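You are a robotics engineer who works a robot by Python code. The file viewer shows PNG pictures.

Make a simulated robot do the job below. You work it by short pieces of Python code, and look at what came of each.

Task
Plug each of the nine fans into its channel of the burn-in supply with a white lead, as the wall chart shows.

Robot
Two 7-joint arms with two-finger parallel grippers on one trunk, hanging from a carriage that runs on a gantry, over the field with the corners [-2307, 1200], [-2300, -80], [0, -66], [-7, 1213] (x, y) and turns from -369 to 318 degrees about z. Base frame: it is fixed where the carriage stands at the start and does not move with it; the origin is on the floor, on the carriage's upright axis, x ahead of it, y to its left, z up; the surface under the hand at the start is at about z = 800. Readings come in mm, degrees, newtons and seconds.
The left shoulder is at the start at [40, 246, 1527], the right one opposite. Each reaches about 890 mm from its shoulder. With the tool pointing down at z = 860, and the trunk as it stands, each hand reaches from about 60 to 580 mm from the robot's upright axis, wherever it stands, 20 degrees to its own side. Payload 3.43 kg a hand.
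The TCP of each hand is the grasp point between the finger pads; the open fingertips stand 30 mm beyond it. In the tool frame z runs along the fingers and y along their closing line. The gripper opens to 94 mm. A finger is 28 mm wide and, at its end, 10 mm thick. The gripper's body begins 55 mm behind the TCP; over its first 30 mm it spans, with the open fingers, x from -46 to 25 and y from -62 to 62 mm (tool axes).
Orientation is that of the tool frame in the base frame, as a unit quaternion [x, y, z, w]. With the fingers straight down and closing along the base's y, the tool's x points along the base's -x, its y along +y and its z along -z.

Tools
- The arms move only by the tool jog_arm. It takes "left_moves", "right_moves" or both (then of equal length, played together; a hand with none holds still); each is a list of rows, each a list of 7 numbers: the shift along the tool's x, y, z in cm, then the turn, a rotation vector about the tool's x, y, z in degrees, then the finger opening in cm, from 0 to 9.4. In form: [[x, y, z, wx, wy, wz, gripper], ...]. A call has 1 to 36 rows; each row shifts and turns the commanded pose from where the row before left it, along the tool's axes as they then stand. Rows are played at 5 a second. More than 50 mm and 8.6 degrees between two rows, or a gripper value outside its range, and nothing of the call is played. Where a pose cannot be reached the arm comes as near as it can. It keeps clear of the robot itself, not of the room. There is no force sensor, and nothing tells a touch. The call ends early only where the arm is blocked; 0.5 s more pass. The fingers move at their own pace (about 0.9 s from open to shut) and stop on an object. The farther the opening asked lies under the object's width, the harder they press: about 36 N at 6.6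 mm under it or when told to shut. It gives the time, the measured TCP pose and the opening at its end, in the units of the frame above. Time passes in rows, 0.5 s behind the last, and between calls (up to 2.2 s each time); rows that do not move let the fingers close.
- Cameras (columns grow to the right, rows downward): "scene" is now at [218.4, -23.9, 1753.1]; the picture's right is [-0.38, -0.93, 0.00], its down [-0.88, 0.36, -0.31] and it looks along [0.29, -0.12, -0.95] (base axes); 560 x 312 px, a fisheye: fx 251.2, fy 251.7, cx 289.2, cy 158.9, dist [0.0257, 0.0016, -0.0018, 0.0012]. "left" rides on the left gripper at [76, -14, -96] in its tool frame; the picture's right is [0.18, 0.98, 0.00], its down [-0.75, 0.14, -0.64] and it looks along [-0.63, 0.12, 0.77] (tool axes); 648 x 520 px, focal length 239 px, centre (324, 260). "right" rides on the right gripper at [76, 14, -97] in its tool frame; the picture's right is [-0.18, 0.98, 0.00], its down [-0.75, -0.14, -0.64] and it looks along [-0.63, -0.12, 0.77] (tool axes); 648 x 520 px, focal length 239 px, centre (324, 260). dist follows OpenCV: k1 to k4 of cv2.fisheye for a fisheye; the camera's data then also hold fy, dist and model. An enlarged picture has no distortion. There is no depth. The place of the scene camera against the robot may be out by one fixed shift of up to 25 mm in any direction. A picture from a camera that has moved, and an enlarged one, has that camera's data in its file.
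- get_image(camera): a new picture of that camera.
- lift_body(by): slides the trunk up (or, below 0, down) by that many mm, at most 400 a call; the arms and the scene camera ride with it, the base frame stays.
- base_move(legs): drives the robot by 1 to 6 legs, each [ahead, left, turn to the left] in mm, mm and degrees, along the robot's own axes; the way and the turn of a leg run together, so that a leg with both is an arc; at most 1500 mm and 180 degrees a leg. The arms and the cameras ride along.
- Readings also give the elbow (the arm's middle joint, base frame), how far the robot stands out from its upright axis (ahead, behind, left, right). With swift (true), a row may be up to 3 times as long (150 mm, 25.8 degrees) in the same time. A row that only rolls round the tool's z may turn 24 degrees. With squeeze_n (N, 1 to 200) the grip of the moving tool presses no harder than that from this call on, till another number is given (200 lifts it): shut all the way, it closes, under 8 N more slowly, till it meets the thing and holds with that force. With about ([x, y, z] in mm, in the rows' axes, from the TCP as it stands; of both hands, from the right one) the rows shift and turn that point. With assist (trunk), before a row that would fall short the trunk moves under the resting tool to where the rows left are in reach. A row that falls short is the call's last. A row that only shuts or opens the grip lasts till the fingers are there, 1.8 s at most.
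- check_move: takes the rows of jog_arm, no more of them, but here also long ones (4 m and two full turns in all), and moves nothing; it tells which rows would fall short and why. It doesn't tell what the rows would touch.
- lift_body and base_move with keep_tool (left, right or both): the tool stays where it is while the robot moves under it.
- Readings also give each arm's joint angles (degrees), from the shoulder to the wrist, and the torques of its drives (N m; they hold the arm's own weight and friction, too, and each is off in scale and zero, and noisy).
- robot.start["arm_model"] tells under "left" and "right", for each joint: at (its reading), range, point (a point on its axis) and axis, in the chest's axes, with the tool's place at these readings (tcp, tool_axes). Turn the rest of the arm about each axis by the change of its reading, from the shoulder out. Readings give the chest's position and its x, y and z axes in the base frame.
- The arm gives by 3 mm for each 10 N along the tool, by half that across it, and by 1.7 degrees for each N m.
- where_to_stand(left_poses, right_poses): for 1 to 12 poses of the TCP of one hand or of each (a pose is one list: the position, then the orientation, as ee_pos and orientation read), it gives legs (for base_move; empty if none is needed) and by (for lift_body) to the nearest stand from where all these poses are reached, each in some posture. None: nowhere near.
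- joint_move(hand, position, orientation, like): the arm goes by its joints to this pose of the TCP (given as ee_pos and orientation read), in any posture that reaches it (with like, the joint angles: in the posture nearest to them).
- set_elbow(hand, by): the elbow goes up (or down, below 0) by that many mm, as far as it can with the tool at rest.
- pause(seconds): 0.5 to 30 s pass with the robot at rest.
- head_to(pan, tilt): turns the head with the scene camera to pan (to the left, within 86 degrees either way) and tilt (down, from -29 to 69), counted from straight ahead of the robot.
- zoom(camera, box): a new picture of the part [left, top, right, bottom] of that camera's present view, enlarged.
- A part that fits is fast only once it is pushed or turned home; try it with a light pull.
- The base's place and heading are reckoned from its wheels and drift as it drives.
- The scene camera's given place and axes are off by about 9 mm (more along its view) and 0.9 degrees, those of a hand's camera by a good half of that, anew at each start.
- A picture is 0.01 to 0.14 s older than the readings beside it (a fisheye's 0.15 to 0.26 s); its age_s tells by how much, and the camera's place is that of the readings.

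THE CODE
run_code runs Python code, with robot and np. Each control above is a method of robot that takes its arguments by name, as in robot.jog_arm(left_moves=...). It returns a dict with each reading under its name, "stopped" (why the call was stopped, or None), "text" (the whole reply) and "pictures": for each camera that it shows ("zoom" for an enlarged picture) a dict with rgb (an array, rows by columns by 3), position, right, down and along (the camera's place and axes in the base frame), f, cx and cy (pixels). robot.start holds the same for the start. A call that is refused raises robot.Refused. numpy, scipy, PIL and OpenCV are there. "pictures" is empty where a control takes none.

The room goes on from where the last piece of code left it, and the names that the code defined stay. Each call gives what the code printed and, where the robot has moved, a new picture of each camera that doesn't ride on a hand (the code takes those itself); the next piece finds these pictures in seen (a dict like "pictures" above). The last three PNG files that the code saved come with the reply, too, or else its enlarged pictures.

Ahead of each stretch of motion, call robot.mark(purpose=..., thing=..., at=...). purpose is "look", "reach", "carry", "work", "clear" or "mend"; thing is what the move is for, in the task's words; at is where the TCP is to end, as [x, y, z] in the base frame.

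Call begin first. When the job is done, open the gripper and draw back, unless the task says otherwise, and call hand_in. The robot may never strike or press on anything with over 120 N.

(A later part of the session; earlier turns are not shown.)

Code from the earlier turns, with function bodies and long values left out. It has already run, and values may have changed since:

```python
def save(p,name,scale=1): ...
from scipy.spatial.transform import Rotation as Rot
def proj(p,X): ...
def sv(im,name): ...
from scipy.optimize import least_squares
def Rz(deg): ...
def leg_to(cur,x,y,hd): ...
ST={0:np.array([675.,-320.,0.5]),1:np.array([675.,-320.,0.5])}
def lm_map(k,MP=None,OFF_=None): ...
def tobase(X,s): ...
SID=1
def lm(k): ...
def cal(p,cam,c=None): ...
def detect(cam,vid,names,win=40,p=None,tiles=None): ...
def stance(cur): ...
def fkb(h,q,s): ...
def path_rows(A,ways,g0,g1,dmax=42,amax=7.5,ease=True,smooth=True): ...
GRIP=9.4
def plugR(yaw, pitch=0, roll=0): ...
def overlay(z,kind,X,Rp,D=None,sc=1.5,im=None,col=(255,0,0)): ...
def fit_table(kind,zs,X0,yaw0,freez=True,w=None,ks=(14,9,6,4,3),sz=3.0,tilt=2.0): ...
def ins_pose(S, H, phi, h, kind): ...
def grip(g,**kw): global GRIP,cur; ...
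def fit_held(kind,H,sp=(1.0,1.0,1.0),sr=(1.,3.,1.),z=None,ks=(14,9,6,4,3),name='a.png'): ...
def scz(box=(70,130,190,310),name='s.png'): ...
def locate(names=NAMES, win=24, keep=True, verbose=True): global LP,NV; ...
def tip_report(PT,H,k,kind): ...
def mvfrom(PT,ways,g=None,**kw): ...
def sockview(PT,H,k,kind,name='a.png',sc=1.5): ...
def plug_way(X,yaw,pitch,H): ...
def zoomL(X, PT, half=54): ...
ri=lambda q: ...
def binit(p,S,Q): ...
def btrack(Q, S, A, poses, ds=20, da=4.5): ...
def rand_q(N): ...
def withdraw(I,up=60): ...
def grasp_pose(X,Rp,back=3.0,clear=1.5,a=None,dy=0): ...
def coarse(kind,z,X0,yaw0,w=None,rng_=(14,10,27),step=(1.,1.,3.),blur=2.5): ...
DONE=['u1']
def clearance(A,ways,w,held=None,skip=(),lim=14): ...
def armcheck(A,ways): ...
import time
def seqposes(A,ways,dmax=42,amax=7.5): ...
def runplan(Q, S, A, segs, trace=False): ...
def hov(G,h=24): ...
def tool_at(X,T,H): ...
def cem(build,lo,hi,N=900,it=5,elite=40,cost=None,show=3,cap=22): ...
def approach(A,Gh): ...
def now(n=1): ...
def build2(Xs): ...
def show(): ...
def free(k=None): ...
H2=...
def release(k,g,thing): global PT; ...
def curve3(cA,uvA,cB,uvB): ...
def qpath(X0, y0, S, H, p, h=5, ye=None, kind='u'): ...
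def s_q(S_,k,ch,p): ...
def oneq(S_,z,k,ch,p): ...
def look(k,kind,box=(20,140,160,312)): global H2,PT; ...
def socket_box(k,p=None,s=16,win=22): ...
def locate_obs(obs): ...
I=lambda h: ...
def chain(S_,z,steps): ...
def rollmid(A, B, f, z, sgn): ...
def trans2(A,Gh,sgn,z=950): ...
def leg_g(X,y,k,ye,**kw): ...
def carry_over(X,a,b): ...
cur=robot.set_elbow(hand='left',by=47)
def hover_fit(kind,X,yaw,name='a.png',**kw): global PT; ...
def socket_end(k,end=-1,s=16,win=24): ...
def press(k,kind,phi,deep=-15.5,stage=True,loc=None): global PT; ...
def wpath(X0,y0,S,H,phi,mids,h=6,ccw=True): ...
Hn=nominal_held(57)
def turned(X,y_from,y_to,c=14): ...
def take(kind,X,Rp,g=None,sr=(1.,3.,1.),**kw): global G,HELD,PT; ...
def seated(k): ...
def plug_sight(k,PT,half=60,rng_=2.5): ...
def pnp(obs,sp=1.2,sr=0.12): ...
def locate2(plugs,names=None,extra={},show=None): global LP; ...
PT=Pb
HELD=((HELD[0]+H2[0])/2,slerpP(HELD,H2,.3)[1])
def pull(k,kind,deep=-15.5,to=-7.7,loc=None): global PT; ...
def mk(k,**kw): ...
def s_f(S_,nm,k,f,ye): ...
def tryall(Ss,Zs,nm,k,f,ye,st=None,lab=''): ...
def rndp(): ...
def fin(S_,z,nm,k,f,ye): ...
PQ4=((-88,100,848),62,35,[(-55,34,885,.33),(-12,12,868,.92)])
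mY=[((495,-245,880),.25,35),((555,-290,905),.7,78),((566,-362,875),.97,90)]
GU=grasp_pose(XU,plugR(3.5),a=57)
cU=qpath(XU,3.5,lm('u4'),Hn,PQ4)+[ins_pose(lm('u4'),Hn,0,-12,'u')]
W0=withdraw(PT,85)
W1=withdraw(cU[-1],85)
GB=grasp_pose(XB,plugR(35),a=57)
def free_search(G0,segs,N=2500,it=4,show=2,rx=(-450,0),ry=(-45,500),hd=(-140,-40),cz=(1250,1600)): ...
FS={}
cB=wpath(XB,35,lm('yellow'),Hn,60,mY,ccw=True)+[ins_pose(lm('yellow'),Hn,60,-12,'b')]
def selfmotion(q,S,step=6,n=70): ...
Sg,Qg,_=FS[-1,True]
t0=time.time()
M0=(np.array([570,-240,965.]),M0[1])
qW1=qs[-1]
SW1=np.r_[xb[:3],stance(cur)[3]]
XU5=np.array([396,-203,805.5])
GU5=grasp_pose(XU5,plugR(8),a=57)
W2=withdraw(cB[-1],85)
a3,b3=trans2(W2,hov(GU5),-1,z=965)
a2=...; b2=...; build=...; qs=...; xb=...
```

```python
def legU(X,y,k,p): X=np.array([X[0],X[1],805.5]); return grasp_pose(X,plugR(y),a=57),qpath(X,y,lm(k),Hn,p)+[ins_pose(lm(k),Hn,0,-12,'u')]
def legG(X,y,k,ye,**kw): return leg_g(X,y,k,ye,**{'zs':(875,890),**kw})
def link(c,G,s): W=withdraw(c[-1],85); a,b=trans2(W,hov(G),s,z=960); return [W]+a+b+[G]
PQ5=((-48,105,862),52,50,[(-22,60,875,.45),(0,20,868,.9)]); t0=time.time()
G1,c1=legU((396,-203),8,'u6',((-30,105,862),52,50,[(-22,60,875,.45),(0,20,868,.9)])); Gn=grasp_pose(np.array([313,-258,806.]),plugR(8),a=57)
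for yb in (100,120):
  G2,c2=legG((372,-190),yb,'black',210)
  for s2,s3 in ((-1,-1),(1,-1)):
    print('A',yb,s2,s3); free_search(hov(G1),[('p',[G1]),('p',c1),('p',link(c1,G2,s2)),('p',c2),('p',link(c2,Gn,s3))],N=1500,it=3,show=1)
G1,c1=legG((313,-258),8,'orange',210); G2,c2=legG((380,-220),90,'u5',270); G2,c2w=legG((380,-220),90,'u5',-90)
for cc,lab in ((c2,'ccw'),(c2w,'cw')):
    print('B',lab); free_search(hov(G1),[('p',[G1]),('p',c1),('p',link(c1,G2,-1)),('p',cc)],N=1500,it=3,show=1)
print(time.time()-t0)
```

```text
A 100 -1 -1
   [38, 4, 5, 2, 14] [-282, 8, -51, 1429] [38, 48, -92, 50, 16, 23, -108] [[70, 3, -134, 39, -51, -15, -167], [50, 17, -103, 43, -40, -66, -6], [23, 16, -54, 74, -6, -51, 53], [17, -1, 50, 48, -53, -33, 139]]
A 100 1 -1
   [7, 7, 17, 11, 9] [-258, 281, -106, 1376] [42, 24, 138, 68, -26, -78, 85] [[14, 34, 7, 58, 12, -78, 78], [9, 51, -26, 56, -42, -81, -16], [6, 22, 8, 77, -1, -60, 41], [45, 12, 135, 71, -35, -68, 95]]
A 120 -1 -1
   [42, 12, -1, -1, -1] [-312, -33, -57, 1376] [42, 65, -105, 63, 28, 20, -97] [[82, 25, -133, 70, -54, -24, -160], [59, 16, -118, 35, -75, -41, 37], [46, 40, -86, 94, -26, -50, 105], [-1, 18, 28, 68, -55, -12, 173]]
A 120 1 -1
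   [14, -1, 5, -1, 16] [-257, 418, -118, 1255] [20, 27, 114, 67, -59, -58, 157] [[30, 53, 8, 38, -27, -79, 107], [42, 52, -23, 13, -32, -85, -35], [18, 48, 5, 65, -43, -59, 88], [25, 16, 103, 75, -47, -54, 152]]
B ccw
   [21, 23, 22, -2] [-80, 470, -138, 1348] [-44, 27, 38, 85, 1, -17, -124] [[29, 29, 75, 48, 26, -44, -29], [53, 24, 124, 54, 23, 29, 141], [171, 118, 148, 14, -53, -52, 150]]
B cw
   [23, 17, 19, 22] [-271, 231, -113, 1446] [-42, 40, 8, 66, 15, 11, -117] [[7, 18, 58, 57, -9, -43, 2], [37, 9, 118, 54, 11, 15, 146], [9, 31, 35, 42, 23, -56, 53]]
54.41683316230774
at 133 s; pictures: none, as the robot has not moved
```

```python
t0=time.time(); M0=rollmid(W0,hov(GU),.5,960,0); M0=(np.array([590,-250,965.]),M0[1])
def bleg(XB,yb,fan,mids,phi=55): G=grasp_pose(np.r_[XB[:2],806.],plugR(yb),a=57); return G,wpath(np.r_[XB[:2],806.],yb,lm(fan),Hn,phi,mids)+[ins_pose(lm(fan),Hn,phi,-12,'b')]
alts=[bleg((445,-251),32,'yellow',mY),bleg((457,-244),62,'yellow',mY)]
for zr in ((1341,1341.1),(1345,1450)):
    def build(Xs):
        n=len(Xs); Q_,S_=now(n)
        m,Q,tr=runplan(Q_,S_,PT,[('p',[W0,M0]),('b',Xs[:,:4]),('e',Xs[:,4]),('p',approach(M0,hov(GU))+[GU]),('p',cU)],True); tr[0]=(tr[0][0]+10,tr[0][1])
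        for G_,c_ in alts: tr+=runplan(Q,Xs[:,:4],cU[-1],[('p',link(cU,G_,1)),('p',c_)],True)[2]
        return np.min([t[0] for t in tr],0),tr[-1][1],tr
    xb,qs=cem(build,[-260,50,-115,zr[0],-110],[-80,330,-80,zr[1],-20],N=300,it=4,show=3,elite=20); print([ri(q) for q in qs])
print(time.time()-t0)
```

```text
[-186, 197, -99, 1341, -60] [19, 11, 99, 18, 13, 9, 9, 9, 10] end [54, 34, 98, 28, 32, -29, -88]
[-195, 206, -102, 1341, -59] [19, 11, 99, 16, 13, 9, 10, 9, 16] end [50, 42, 98, 20, 29, -28, -82]
[-182, 227, -105, 1341, -62] [19, 11, 99, 14, 13, 9, 11, 9, 15] end [49, 43, 101, 19, 30, -27, -82]
[[33, 8, 85, 98, 52, -105, -36], [52, 31, 97, 65, 44, -74, -33], [39, 26, 97, 70, -13, -79, 27], [49, 22, 129, 71, 10, -84, 51], [45, 6, 66, 60, 61, -25, -28], [-18, 6, 48, 89, -15, -22, -162], [50, 32, 90, 30, 28, -34, -77], [-15, 14, 23, 87, 34, -37, -154], [54, 34, 98, 28, 32, -29, -88]]
[-224, 121, -94, 1374, -56] [19, 11, 99, 14, 14, 12, 14, 12, 22] end [47, 35, 96, 24, 25, -33, -83]
[-222, 127, -97, 1380, -58] [19, 11, 99, 11, 11, 12, 18, 11, 21] end [44, 37, 97, 24, 23, -34, -80]
[-214, 131, -97, 1376, -57] [19, 11, 99, 12, 12, 12, 16, 11, 24] end [46, 35, 99, 28, 25, -34, -85]
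[[33, 8, 85, 98, 52, -105, -36], [49, 35, 103, 57, 40, -74, -36], [36, 29, 102, 62, -18, -78, 24], [41, 26, 132, 60, 7, -85, 50], [37, 4, 63, 64, 55, -32, -26], [-23, 12, 45, 82, -16, -12, -158], [44, 34, 89, 26, 21, -37, -74], [-23, 21, 17, 84, 29, -33, -139], [47, 35, 96, 24, 25, -33, -83]]
36.27829360961914
at 133 s; pictures: none, as the robot has not moved
```

```python
robot.mark(purpose='clear',thing='white fan, let go of the round plug and draw back',at=M0[0].round(1).tolist())
grip(2.5); DONE.append('white'); PT=(PT[0]+[0,0,1.8],PT[1]); W0=withdraw(PT,85)
print(clearance(PT,[W0,M0],25))
if mvfrom(PT,[W0,M0]):
    PT=locate(free(),keep=False); save(LP,'l0.png',1.6)
    robot.mark(purpose='reach',thing='flat plug of the fourth white lead',at=GU[0].round(1).tolist())
    def drive(x,y,hd,keep='left'):
        global cur
        s=stance(cur); r=cur['robot x, y, heading']; cur=robot.base_move(legs=[leg_to(cur,x+(r[0]-s[0])*.5,y+(r[1]-s[1])*.5,hd)],keep_tool=keep); show()
    def lift(z,keep='left'):
        global cur
        cur=robot.lift_body(by=float(z-stance(cur)[3]),keep_tool=keep); show()
    drive(-222,122,-94); lift(1374)
```

```text
t 133.9 grip 24.7 None
{('finger', 'white'): (4.9, 0.0)}
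t 139.7 stop None read [587.9, -247.6, 966.6] grip 24.7 q [-29, 31, 64, 95, -69, -19, 134] chest 1340.3
seen ['yellow'] view corr [ 0.25  0.24  0.16  0.01 -0.01 -0.01] max res 0.0
t 144.5 None tcp [588.4, -248.6, 965.7] q [-18, 50, 58, 57, -60, -14, 125] st [-220.6  120.1  -94.1 1339. ] right [-470.6, -80.8, 844.1] elbow [303.8, 84.6, 1150.2]
t 145.8 None tcp [588.1, -248.9, 965.8] q [-16, 50, 54, 52, -57, -12, 121] st [-221.   119.9  -94.1 1375. ] right [-471.7, -81.5, 878.5] elbow [300.4, 76.2, 1177.3]
at 146 s; pictures: scene, l0.png
```

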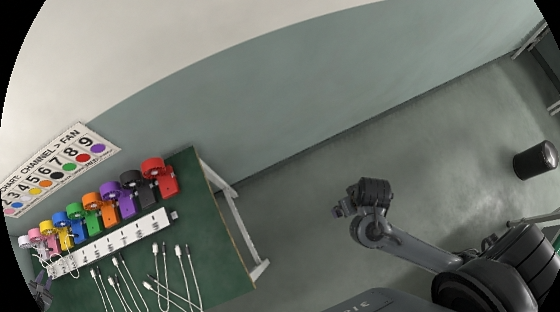

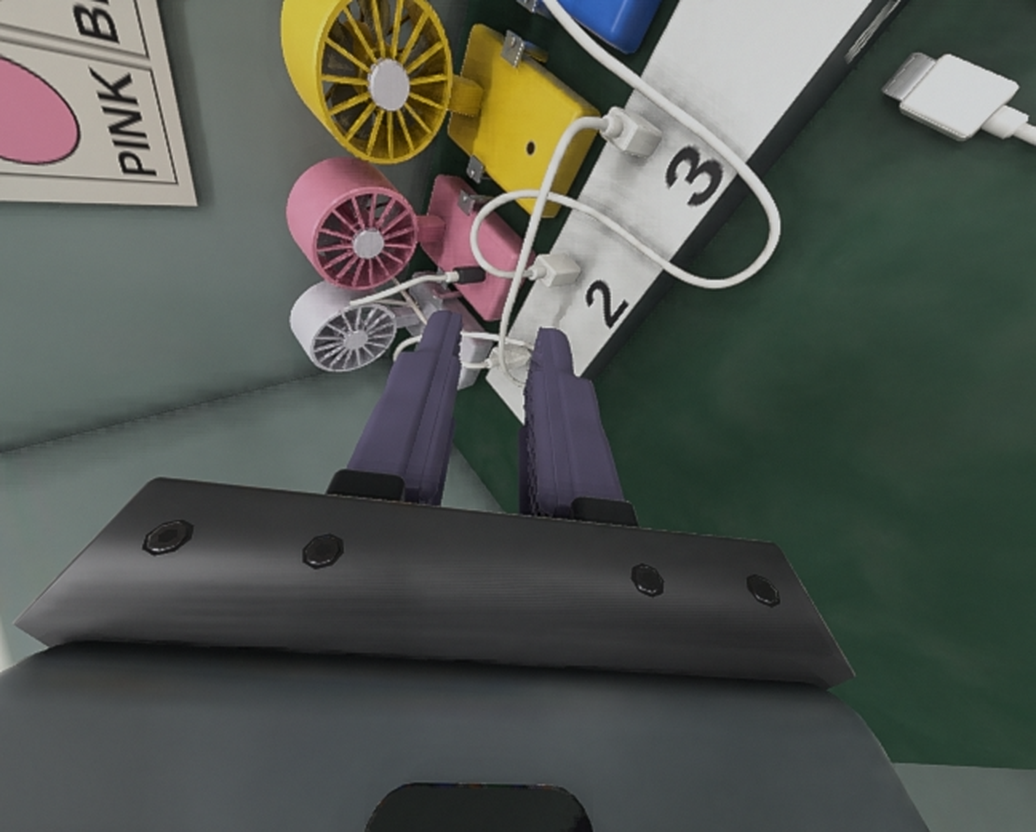

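```python
S_old=ST[SID].copy(); ST[SID+1]=ST[SID].copy(); SID+=1
def reg2(plugs):
    # fit this stand's map from sockets and seated plugs
    global LP
    for it in range(2):
        LP=robot.get_image(camera='left')['pictures']['left']; g=detect('left','r',free(),win=44 if it==0 else 24,p=LP); obs={k:(o[0],o[1],lm_map(k),.04) for k,o in g.items()}
        if it or not g:
            for k in plugs:
                r=plug_sight(k,None,rng_=3.5)
                if r: obs[k]=(r[0][0],r[0][1],lm_map(k)+[0,0,16],.2)
        s0=ST[SID].copy()
        def f(s):
            o=[]
            for k,(m,uv,Xm,sg) in obs.items(): c=cal(m,'left'); X=tobase(Xm,s[:3])+[0,0,s[3]]; o+=list((proj(c,X)-uv)/m['f']*np.linalg.norm(X-c['position'])/.3)
            return np.r_[o,(s[2]-s0[2])/.3,s[3]/.8]
        r=least_squares(f,np.r_[s0,0],loss='soft_l1'); ST[SID]=r.x[:3]; print(list(obs),r.x.round(2),r.fun.round(1))
reg2(['u2','u3']); PT=locate2(['u2','u3'])
Q_,S_=now(); print(selfmotion(Q_[0],S_[0])[::5])
```

```text
['yellow'] [ 670.5  -317.96    0.31   -0.  ] [ 0.  0.  0. -0.]
['yellow', 'u2', 'u3'] [ 670.52 -317.97    0.29    0.29] [-0.7 -0.1  1.2 -0.4 -0.   0.5 -0.1  0.4]
u2 score 3.05; u3 score 3.48; used ['yellow', 'u2', 'u3'] view corr [ 0.44  0.03  0.17 -0.02  0.03  0.08] max res 1.2
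[([-55, 71, 28, 63, -16, 17, 171], 1298, 1), ([-41, 64, 34, 60, -32, 11, 154], 1256, 18), ([-28, 56, 42, 56, -46, 2, 137], 1213, 35), ([-13, 48, 56, 52, -58, -15, 118], 1171, 25), ([-2, 43, 70, 49, -63, -32, 103], 1147, 21), ([10, 38, 84, 49, -63, -50, 88], 1132, 21), ([20, 34, 95, 53, -56, -65, 69], 1127, 28), ([29, 31, 101, 58, -41, -74, 49], 1131, 40), ([36, 29, 103, 62, -22, -79, 28], 1141, 36), ([40, 29, 102, 64, -1, -80, 7], 1154, 35), ([44, 30, 101, 62, 20, -79, -14], 1172, 36), ([49, 34, 102, 58, 40, -75, -35], 1197, 40), ([56, 40, 108, 53, 55, -66, -56], 1231, 29), ([64, 47, 120, 49, 62, -51, -74], 1270, 21), ([74, 55, 134, 49, 63, -33, -90], 1305, 13), ([84, 64, 147, 51, 59, -16, -105], 1334, 0)]
at 146 s; pictures: 802_zoom.png, 803_zoom.png, 804_zoom.png
```

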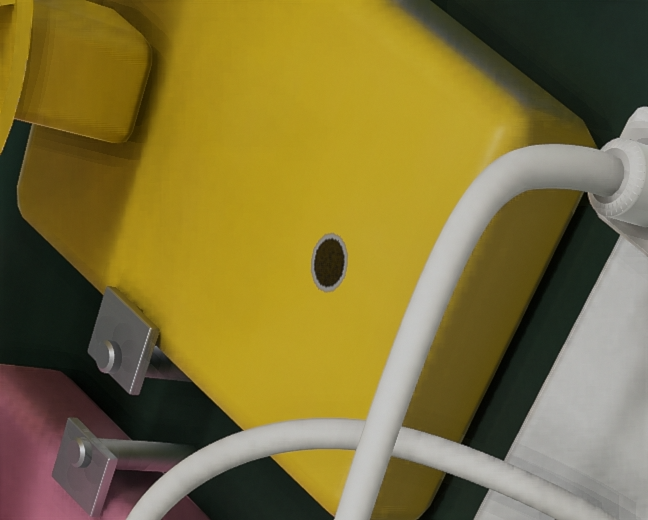

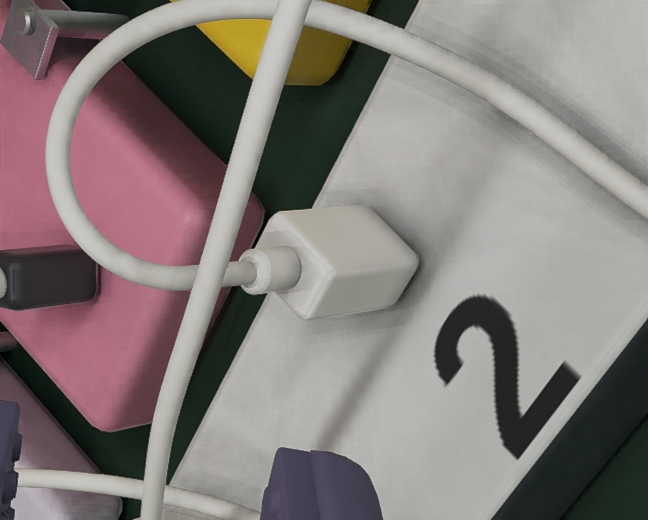

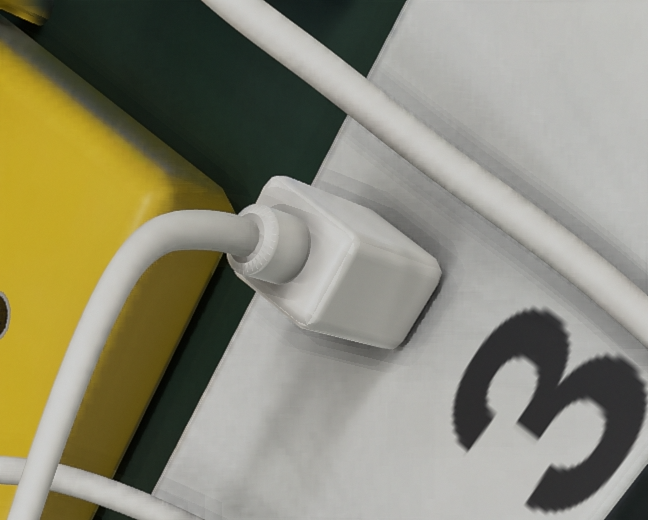

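```python
z=zoomL([474,-238,806],PT,60); Xc,yc=coarse('u',z,(474,-250),3.5); XU,RU,xU=fit_table('u',[z],Xc,yc,sz=.3); sv(overlay(z,'u',XU,RU),'a.png')
GU,cU=legU(XU,xU[3],'u4',PQ4); W1=withdraw(cU[-1],85)
es=np.array([0,-20,-35,-44,-48,-50.]); Q_,S_=now(len(es))
m,Q,tr=runplan(Q_,S_,PT,[('e',es),('p',approach(PT,hov(GU))+[GU]),('p',cU)],True)
for j in range(len(es)): print(es[j],[int(t[0][j]) for t in tr],[ri(t[1][j]) for t in tr])
for G_,c_ in alts:
    for s in (1,-1):
        t2=runplan(Q,S_,cU[-1],[('p',link(cU,G_,s)),('p',c_)],True)[2]; print(s,[[int(t[0][j]) for t in t2] for j in range(len(es))],ri(t2[0][1][-2]),ri(t2[1][1][-2]))
Qh=runplan(Q_,S_,PT,[('e',es),('p',approach(PT,hov(GU)))])[1]; print(selfmotion(Qh[4],S_[0])[::4])
```

```text
u plug [ 473.   -250.3   805.92    3.4     0.33   -1.2 ] table 800.4 med 0.03 n 253
0.0 [99, 1, -3] [[-16, 50, 54, 52, -57, -12, 121], [-6, 27, 74, 45, -64, -12, 165], [1, 41, 10, 71, -28, -73, 110]]
-20.0 [99, 10, -4] [[-7, 46, 64, 50, -61, -24, 110], [0, 25, 87, 42, -68, -25, 156], [1, 41, 10, 71, -28, -73, 110]]
-35.0 [99, 7, -4] [[1, 42, 74, 49, -63, -37, 99], [7, 24, 101, 41, -69, -40, 146], [1, 41, 10, 71, -28, -73, 110]]
-44.0 [99, 7, 0] [[8, 39, 83, 49, -63, -48, 89], [15, 24, 115, 43, -67, -55, 134], [0, 40, 11, 71, -24, -74, 106]]
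-48.0 [99, 9, 9] [[13, 37, 88, 50, -61, -55, 82], [20, 23, 124, 45, -63, -66, 124], [0, 38, 12, 72, -18, -75, 98]]
-50.0 [99, 15, 9] [[17, 36, 92, 51, -59, -60, 76], [26, 23, 130, 49, -57, -73, 114], [0, 36, 13, 73, -10, -75, 90]]
1 [[-1, -676], [-1, -676], [-1, -676], [-1, -676], [-1, -676], [-1, -676]] [-33, 65, -28, 81, 34, -21, -91] [-67, 106, 148, 145, 85, 116, 139]
-1 [[-1, -2], [-1, -2], [-1, -2], [2, -2], [10, -2], [14, -2]] [10, -4, 91, 79, -42, -30, 160] [62, 50, 148, 27, 25, 6, 173]
1 [[25, -676], [25, -676], [25, -676], [25, -576], [25, -676], [25, -576]] [-6, 70, -55, 84, 23, -58, -63] [59, 47, 148, 23, 30, 1, -150]
-1 [[-1, -2], [-1, -2], [-1, -2], [-1, -2], [-1, -2], [-1, -2]] [-1, -7, 56, 85, 11, -21, 173] [62, 50, 148, 27, 25, 6, 173]
[([-6, 25, 76, 52, -67, -16, 170], 1081, 2), ([2, 23, 90, 50, -71, -31, 160], 1076, 12), ([9, 23, 104, 48, -74, -45, 150], 1076, 10), ([17, 23, 117, 49, -73, -60, 140], 1082, 11), ([27, 23, 130, 53, -65, -76, 123], 1097, 17), ([34, 23, 134, 59, -52, -83, 106], 1111, 12), ([39, 23, 134, 63, -36, -86, 90], 1124, 12), ([42, 22, 132, 66, -19, -88, 74], 1133, 14), ([43, 23, 130, 67, -1, -88, 59], 1141, 17), ([44, 24, 128, 66, 17, -88, 43], 1147, 19), ([45, 27, 127, 64, 34, -86, 27], 1154, 20), ([45, 31, 128, 59, 51, -83, 11], 1164, 18), ([45, 37, 134, 54, 64, -77, -5], 1178, 13), ([47, 44, 145, 50, 71, -66, -19], 1197, 1)]
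at 146 s; pictures: a.png
```

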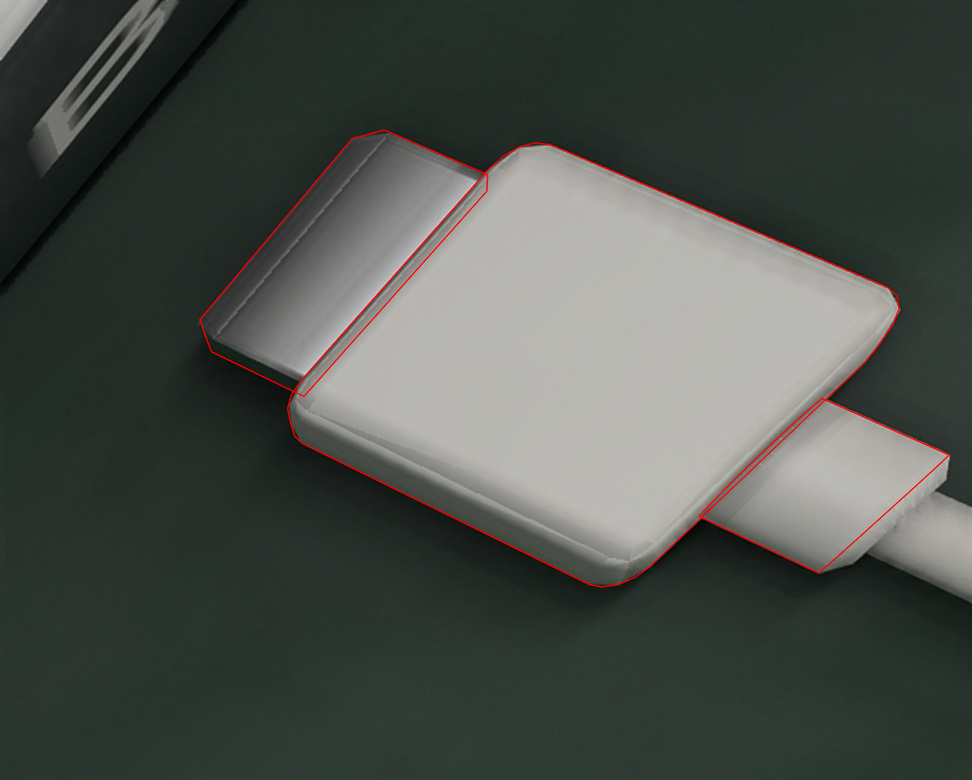

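```python
def rpath(X0,y0,S,H,phi,sgn,mids,h=6,kind='b'):
    # mids: (place of the plug's face, share of the roll, share of the swing)
    a=plug_way(np.asarray(X0)+[0,0,24],y0,4,H); e=ins_pose(S,H,phi,h,kind); out=[a]
    za,zb=a[1][:,2],e[1][:,2]; c=np.cross(za,zb); sw=c/(np.linalg.norm(c)+1e-9)*np.arccos(np.clip(za@zb,-1,1)); D=(Rot.from_rotvec(sw).as_matrix()@a[1]).T@e[1]; r=np.arctan2(D[1,0],D[0,0])
    if np.sign(r)!=sgn: r+=sgn*2*np.pi
    for P_,f,fs in mids: out.append(tool_at(P_,Rot.from_rotvec(sw*fs).as_matrix()@a[1]@Rz(np.degrees(r*f)),H))
    return out+[e]
mYr=[((490,-240,880),.3,.4),((548,-285,910),.68,.8),((564,-358,880),.96,1)]
es=np.array([-44,-48,-50.]); Q_,S_=now(len(es)); pre=[('e',es),('p',approach(PT,hov(GU)))]
for e2 in (0,50,62):
  m,Q,tr=runplan(Q_,S_,PT,pre+[('e',np.full(3,float(e2))),('p',[GU]),('p',cU)],True); print('e2',e2,[[int(t[0][j]) for t in tr] for j in range(3)],ri(Q[-1]))
  for (xb_,yb) in (((445,-251),32),((457,-244),62)):
    X_=np.r_[xb_,806.]; G_=grasp_pose(X_,plugR(yb),a=57)
    for s,sg in ((1,1),(-1,-1)):
        c_=rpath(X_,yb,lm('yellow'),Hn,55,sg,mYr)+[ins_pose(lm('yellow'),Hn,55,-12,'b')]
        t2=runplan(Q,S_,cU[-1],[('p',link(cU,G_,s)),('p',c_)],True)[2]; print('   ',yb,s,[[int(t[0][j]) for t in t2] for j in range(3)],ri(t2[0][1][-1]),ri(t2[1][1][-1]))
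```

```text
e2 0 [[99, 7, 99, 11, 0], [99, 9, 99, 14, 9], [99, 15, 99, 15, 9]] [0, 36, 13, 73, -10, -75, 90]
    32 1 [[-1, -60], [-1, -60], [-1, -60]] [-33, 65, -28, 81, 34, -21, -91] [-67, 106, 51, 51, -4, 6, -173]
    32 -1 [[2, -2], [10, -2], [14, -2]] [17, -4, 100, 79, -45, -36, 151] [63, 50, 148, 28, 24, 6, 173]
    62 1 [[25, -22], [25, -22], [25, -22]] [-7, 70, -55, 84, 24, -58, -63] [61, 59, -144, 32, 5, 13, -173]
    62 -1 [[-1, -2], [-1, -2], [-1, -2]] [-1, -7, 56, 85, 11, -21, 173] [63, 50, 148, 28, 24, 6, 173]
e2 50 [[99, 7, 99, 12, 0], [99, 9, 99, 14, 11], [99, 15, 99, 15, 15]] [50, 1, 85, 67, 48, -17, -43]
    32 1 [[2, -70], [7, -70], [-1, -70]] [-11, 2, 63, 81, -29, -18, -173] [-67, 103, 57, 51, -8, 7, -173]
    32 -1 [[0, -2], [-1, -2], [-1, -2]] [66, 28, 148, 83, 9, -70, 31] [63, 50, 148, 28, 24, 6, 173]
    62 1 [[1, -71], [7, -71], [6, -71]] [-11, 2, 40, 85, 19, -24, -165] [-67, 103, 58, 51, -8, 7, -173]
    62 -1 [[1, -2], [5, -2], [1, -2]] [60, 4, 145, 84, -30, -33, 100] [63, 50, 148, 28, 24, 6, 173]
e2 62 [[99, 7, 99, 15, 15], [99, 9, 99, 15, 15], [99, 15, 99, 14, 10]] [57, 1, 96, 68, 42, -10, -52]
    32 1 [[12, -70], [-1, -70], [-1, -70]] [-7, 0, 68, 81, -32, -20, -173] [-67, 103, 57, 51, -8, 7, -173]
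    32 -1 [[-1, -2], [-1, -2], [-1, -2]] [67, 31, 148, 83, 18, -69, 20] [63, 50, 148, 28, 24, 6, 173]
    62 1 [[12, -71], [5, -71], [-1, -71]] [-6, -4, 49, 85, 14, -22, -173] [-67, 103, 58, 51, -8, 7, -173]
    62 -1 [[6, -2], [1, -2], [-1, -2]] [65, 10, 148, 83, -32, -37, 91] [63, 50, 148, 28, 24, 6, 173]
at 146 s; pictures: none, as the robot has not moved
```

```python
def longrows(A,ways,maxang=60):
    rows=[]; P,T=A
    for Pn,Tn in ways:
        rows.append([float(v) for v in np.r_[T.T@(Pn-P)/10,np.degrees(Rot.from_matrix(T.T@Tn).as_rotvec()),GRIP]]); P,T=Pn,Tn
    return rows
def ask(ways,A=None):
    r=robot.check_move(left_moves=longrows(A or PT,ways)); return r['text']
ap=approach(PT,hov(GU))+[GU]
print(ask(ap)); print(ask(ap+cU))
for G_,c_ in alts:
    for s in (1,-1): print(s,ask(ap+cU+link(cU,G_,s)+c_)[:400])
```

```text
every row is in reach
every row is in reach
1 every row is in reach
-1 left hand would fall short: row 18, 19, 20, 21 (row 18: joint 7 at its end (1 is at the shoulder); short by 19.0 mm and 20.0 degrees; another posture of the arm reaches the last pose; with assist the robot looks for a place from which the rows are in reach)
1 every row is in reach
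-1 left hand would fall short: row 18, 19, 20, 21 (row 18: joint 3 at its end (1 is at the shoulder); short by 7.0 mm and 5.0 degrees; another posture of the arm reaches the last pose; with assist the robot looks for a place from which the rows are in reach)
at 146 s; pictures: scene
```

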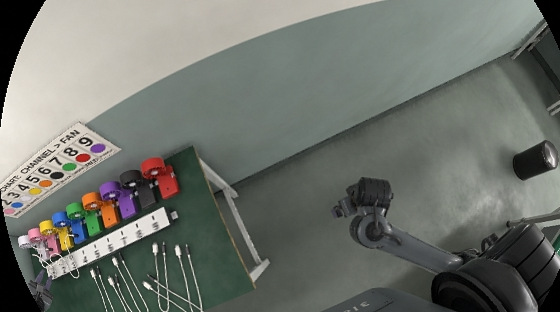

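```python
cur=robot.set_elbow(hand='left',by=-50); show(); PT=locate2(['u2','u3'])
ap=approach(PT,hov(GU,22)); print(armcheck(PT,ap+[GU]+cU),clearance(PT,ap+[GU],24))
print([ask(ap+[GU]+cU+link(cU,G_,1)+c_)[:200] for G_,c_ in alts])
```

```text
t 147.2 None tcp [588.7, -248.6, 965.8] q [10, 38, 85, 49, -63, -51, 87] st [-220.9  119.9  -94.1 1374.6] right [-471.2, -81.6, 878.4] elbow [255.0, 0.9, 1131.1]
u2 score 3.03; u3 score 3.48; used ['yellow', 'u2', 'u3'] view corr [ 0.44 -1.32 -1.79 -0.09  0.02  0.07] max res 0.7
margin 4 step 9 end [0, 40, 12, 72, -23, -74, 104] {('finger', 'bench'): (1.5, 0.97)}
['every row is in reach', 'every row is in reach']
at 147 s; pictures: scene, 816_zoom.png, 817_zoom.png, 818_zoom.png
```

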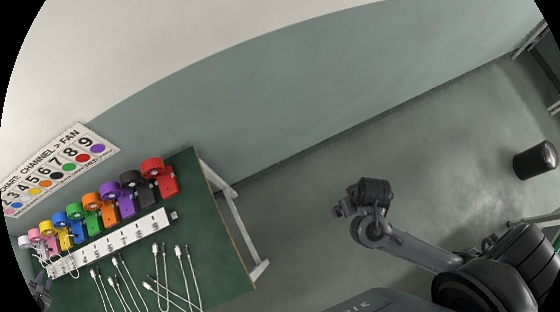

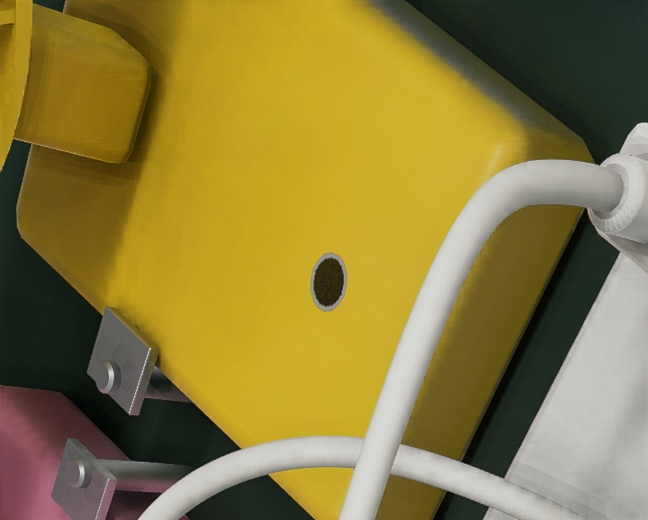

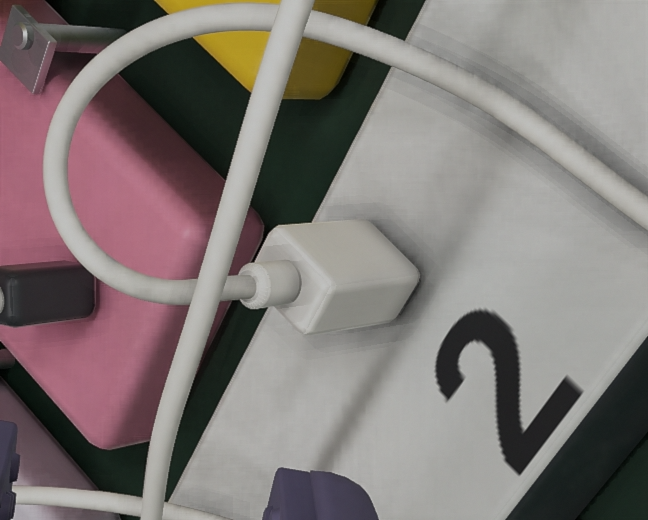

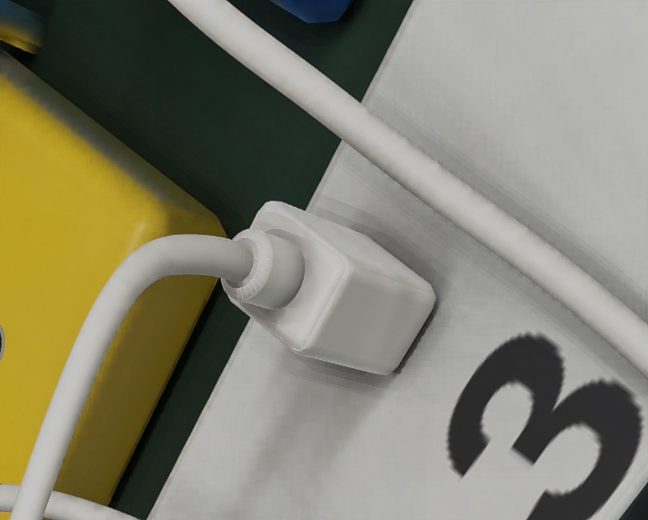

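```python
robot.mark(purpose='reach',thing='flat plug of the fourth white lead',at=GU[0].round(1).tolist())
if mvfrom(PT,ap):
    X,Rp,x=hover_fit('u',XU,xU[3]); print((PT[0]-ap[-1][0]).round(1)); GU,cU=legU(X,x[3],'u4',PQ4); print(armcheck(PT,[GU]+cU),clearance(PT,[GU],24),clearance(GU,cU[:-1],15,Hn))
```

```text
t 150.1 stop None read [471.0, -213.7, 851.4] grip 24.7 q [18, 23, 118, 49, -72, -62, 138] chest 1374.6
seen ['u4', 'u5', 'u6', 'u7', 'yellow', 'green', 'orange', 'purple'] view corr [ 1.81 -1.11  1.31 -0.05 -0.02  0.02] max res 0.3
u plug [ 473.21 -250.59  805.17    3.43    0.23    0.03] table 799.65 med 0.0 n 173
[-0.5 -0.7 -0.7]
margin 3 step 9 end [0, 40, 12, 72, -24, -74, 105] {('finger', 'bench'): (1.5, 0.67)} {('finger', 'bench'): (8.7, 0.0), ('plug', 'bench'): (6.8, 0.0), ('plug', 'strip'): (4.9, 0.99)}
at 150 s; pictures: scene, a.png, l0.png
```

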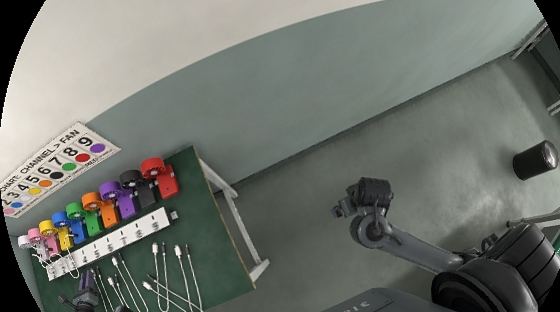

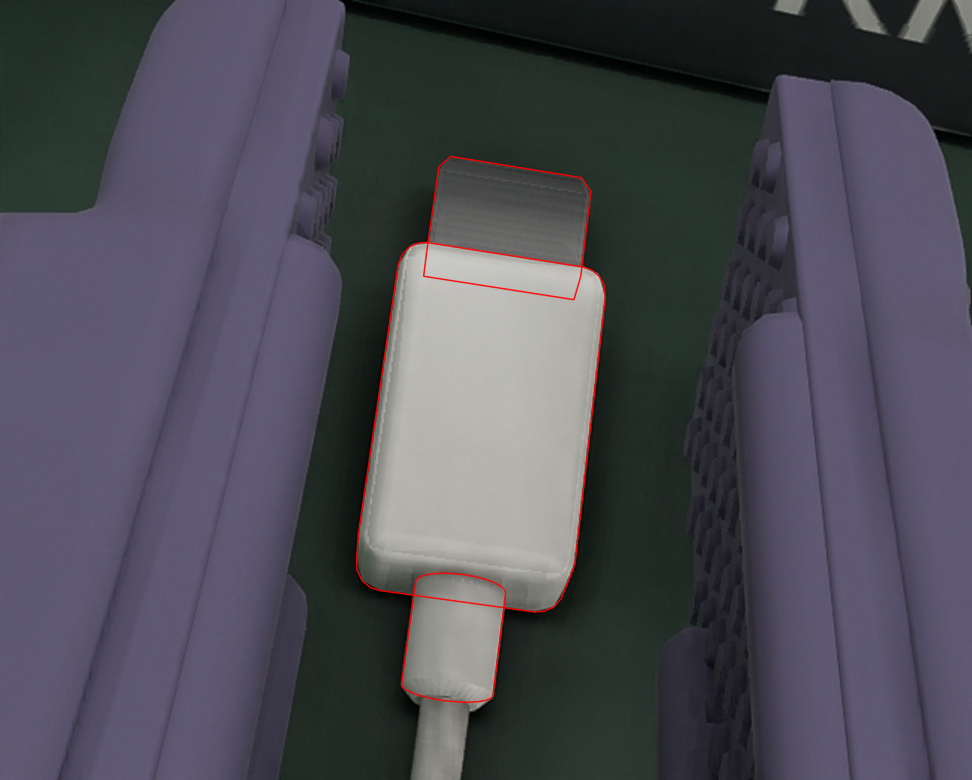

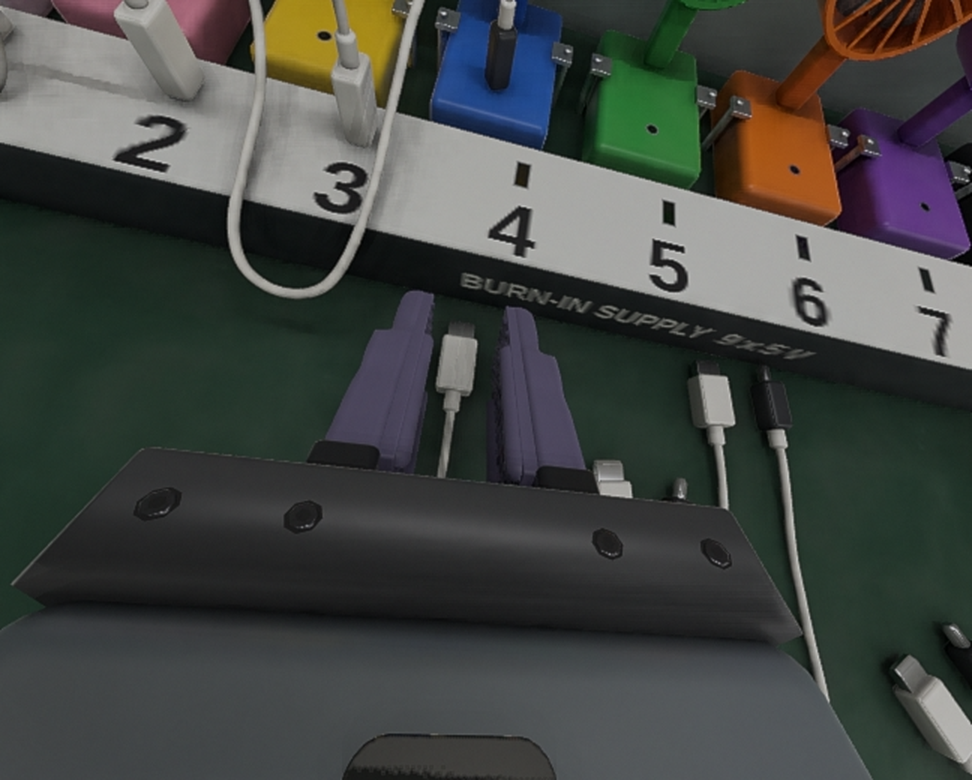

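```python
z=zoomL([346,-243,806],PT,54); Xc,yc=coarse('u',z,(346,-256),8); XU6,_,xU6=fit_table('u',[z],Xc,yc,sz=.2); i1=overlay(z,'u',XU6,_,sc=1)
z=zoomL([312,-246,806],PT,54); Xc,yc=coarse('b',z,(312,-259),8); XB6,_,xB6=fit_table('b',[z],Xc,yc,sz=.2); sv(np.hstack([i1,overlay(z,'b',XB6,_,sc=1)]),'b.png'); ST6=ST[SID].copy()
take('u',X,plugR(x[3]),g=2.2); Xh=PT[0]+PT[1]@HELD[0]
for P1,y1,pt1 in (((-88,100,848),62,35),((-88,100,848),55,45),((-88,100,848),70,30),((-88,100,860),62,50),((-70,110,848),62,20)):
    w=qpath(Xh,x[3],lm('u4'),HELD,(P1,y1,pt1,PQ4[3])); Q_,S_=now(); qq,ms,sp=btrack(Q_,S_,PT,seqposes(PT,w)); i=ms[:,0].argmin(); print(P1,y1,pt1,int(ms[-1,0]),i,len(ms),ri(qq[i,0]),ri(qq[-1,0]),len(path_rows(PT,w,0,0)[0]))
```

```text
u plug [ 345.85 -258.83  805.4     7.01    0.35   -0.34] table 799.88 med 0.02 n 172
b plug [ 312.29 -262.94  806.11    7.61   -0.43    0.03] table 800.04 med 0.05 n 145
t 151.0 stop None read [472.4, -212.3, 830.9] grip 21.6 q [16, 24, 118, 43, -66, -58, 132] chest 1374.6
t 151.8 grip 14.8 None
held shift(d,w,u) [ 0.22  0.29 -0.27] turn [-0.42  0.7   0.39] sd [0.12 0.03 0.21 0.59 0.27 0.28] med 0.02 n 86 X [-1.29 -0.24 43.73] tilt 57.7
(-88, 100, 848) 62 35 6 8 30 [-2, -3, 47, 103, 32, -76, 165] [0, 38, 16, 75, -23, -77, 100] 31
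(-88, 100, 848) 55 45 -1 7 29 [3, -3, 61, 101, -4, -83, 173] [1, 42, 12, 73, -37, -75, 116] 30
(-88, 100, 848) 70 30 5 7 32 [15, -17, 70, 105, 21, -60, 145] [2, 29, 17, 75, 20, -78, 56] 33
(-88, 100, 860) 62 50 -1 7 31 [6, -2, 65, 100, -9, -84, 173] [1, 41, 13, 73, -34, -76, 112] 32
(-70, 110, 848) 62 20 1 7 30 [27, -22, 86, 107, 13, -51, 135] [5, 27, 17, 74, 31, -76, 44] 31
at 152 s; pictures: scene, b.png, a.png
```

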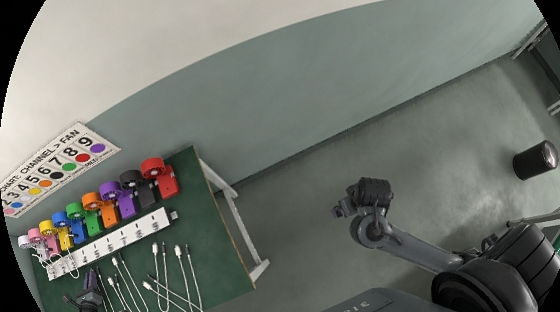

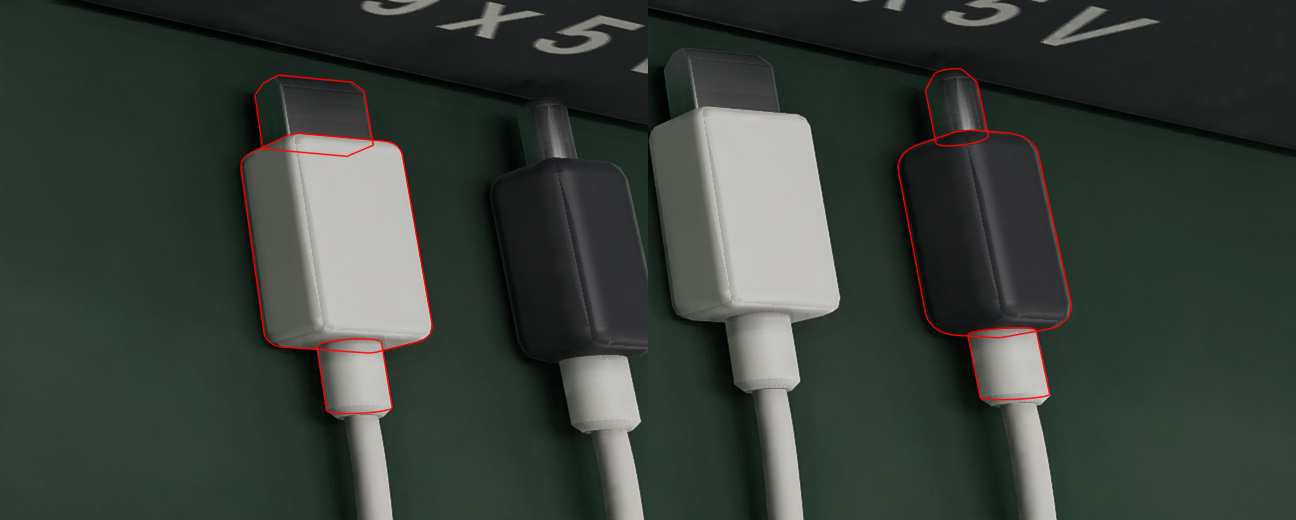

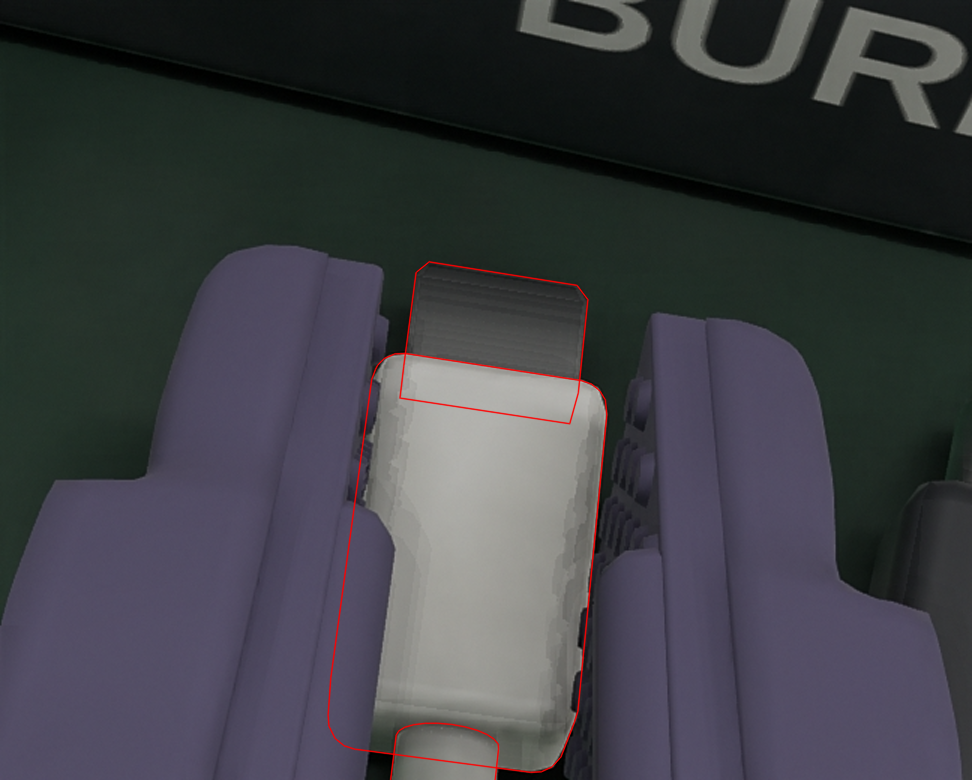

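```python
w=qpath(Xh,x[3],lm('u4'),HELD,((-88,100,848),65,33,PQ4[3]),h=6); print(armcheck(PT,w),len(path_rows(PT,w,0,0)[0]))
robot.mark(purpose='carry',thing='flat plug of the fourth lead to channel 4',at=w[-1][0].round(1).tolist())
def look(k,kind,box=None,plugs=()):
    global PT,H2
    PT=locate2(plugs); H2=fit_held(kind,HELD,sp=(.5,.5,.5),sr=(1,1.5,1),ks=(6,4,3),name=None); tip_report(PT,HELD,k,kind); tip_report(PT,H2,k,kind); sockview(PT,HELD,k,kind); save(LP,'l0.png',1.5)
    if box: scz(box)
if mvfrom(PT,w): look('u4','u',(40,200,160,312),['blue']); print((PT[0]-w[-1][0]).round(1))
```

```text
margin 9 step 9 end [-1, 36, 17, 76, -15, -78, 91] 32
t 158.8 stop None read [437.3, -316.6, 890.0] grip 14.8 q [0, 34, 17, 76, -4, -79, 79] chest 1374.6
blue score 3.72; used ['u4', 'u5', 'yellow', 'blue'] view corr [-1.76 -0.72 -2.47  0.02  0.07 -0.08] max res 2.2
held shift(d,w,u) [ 0.36  0.01 -0.57] turn [-0.79  0.03 -0.57] sd [0.13 0.03 0.21 0.61 0.31 0.26] med 0.39 n 91 X [-1.58 -0.25 44.33] tilt 57.7
tip - socket [ 0.37 -0.09  5.75] axis [0.  0.3] yaw of width -0.1
tip - socket [ 0.94 -0.    5.4 ] axis [0.  0.8] yaw of width 0.6
[ 0.4 -0.2 -0.3]
at 159 s; pictures: scene, a.png, l0.png, s.png
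```

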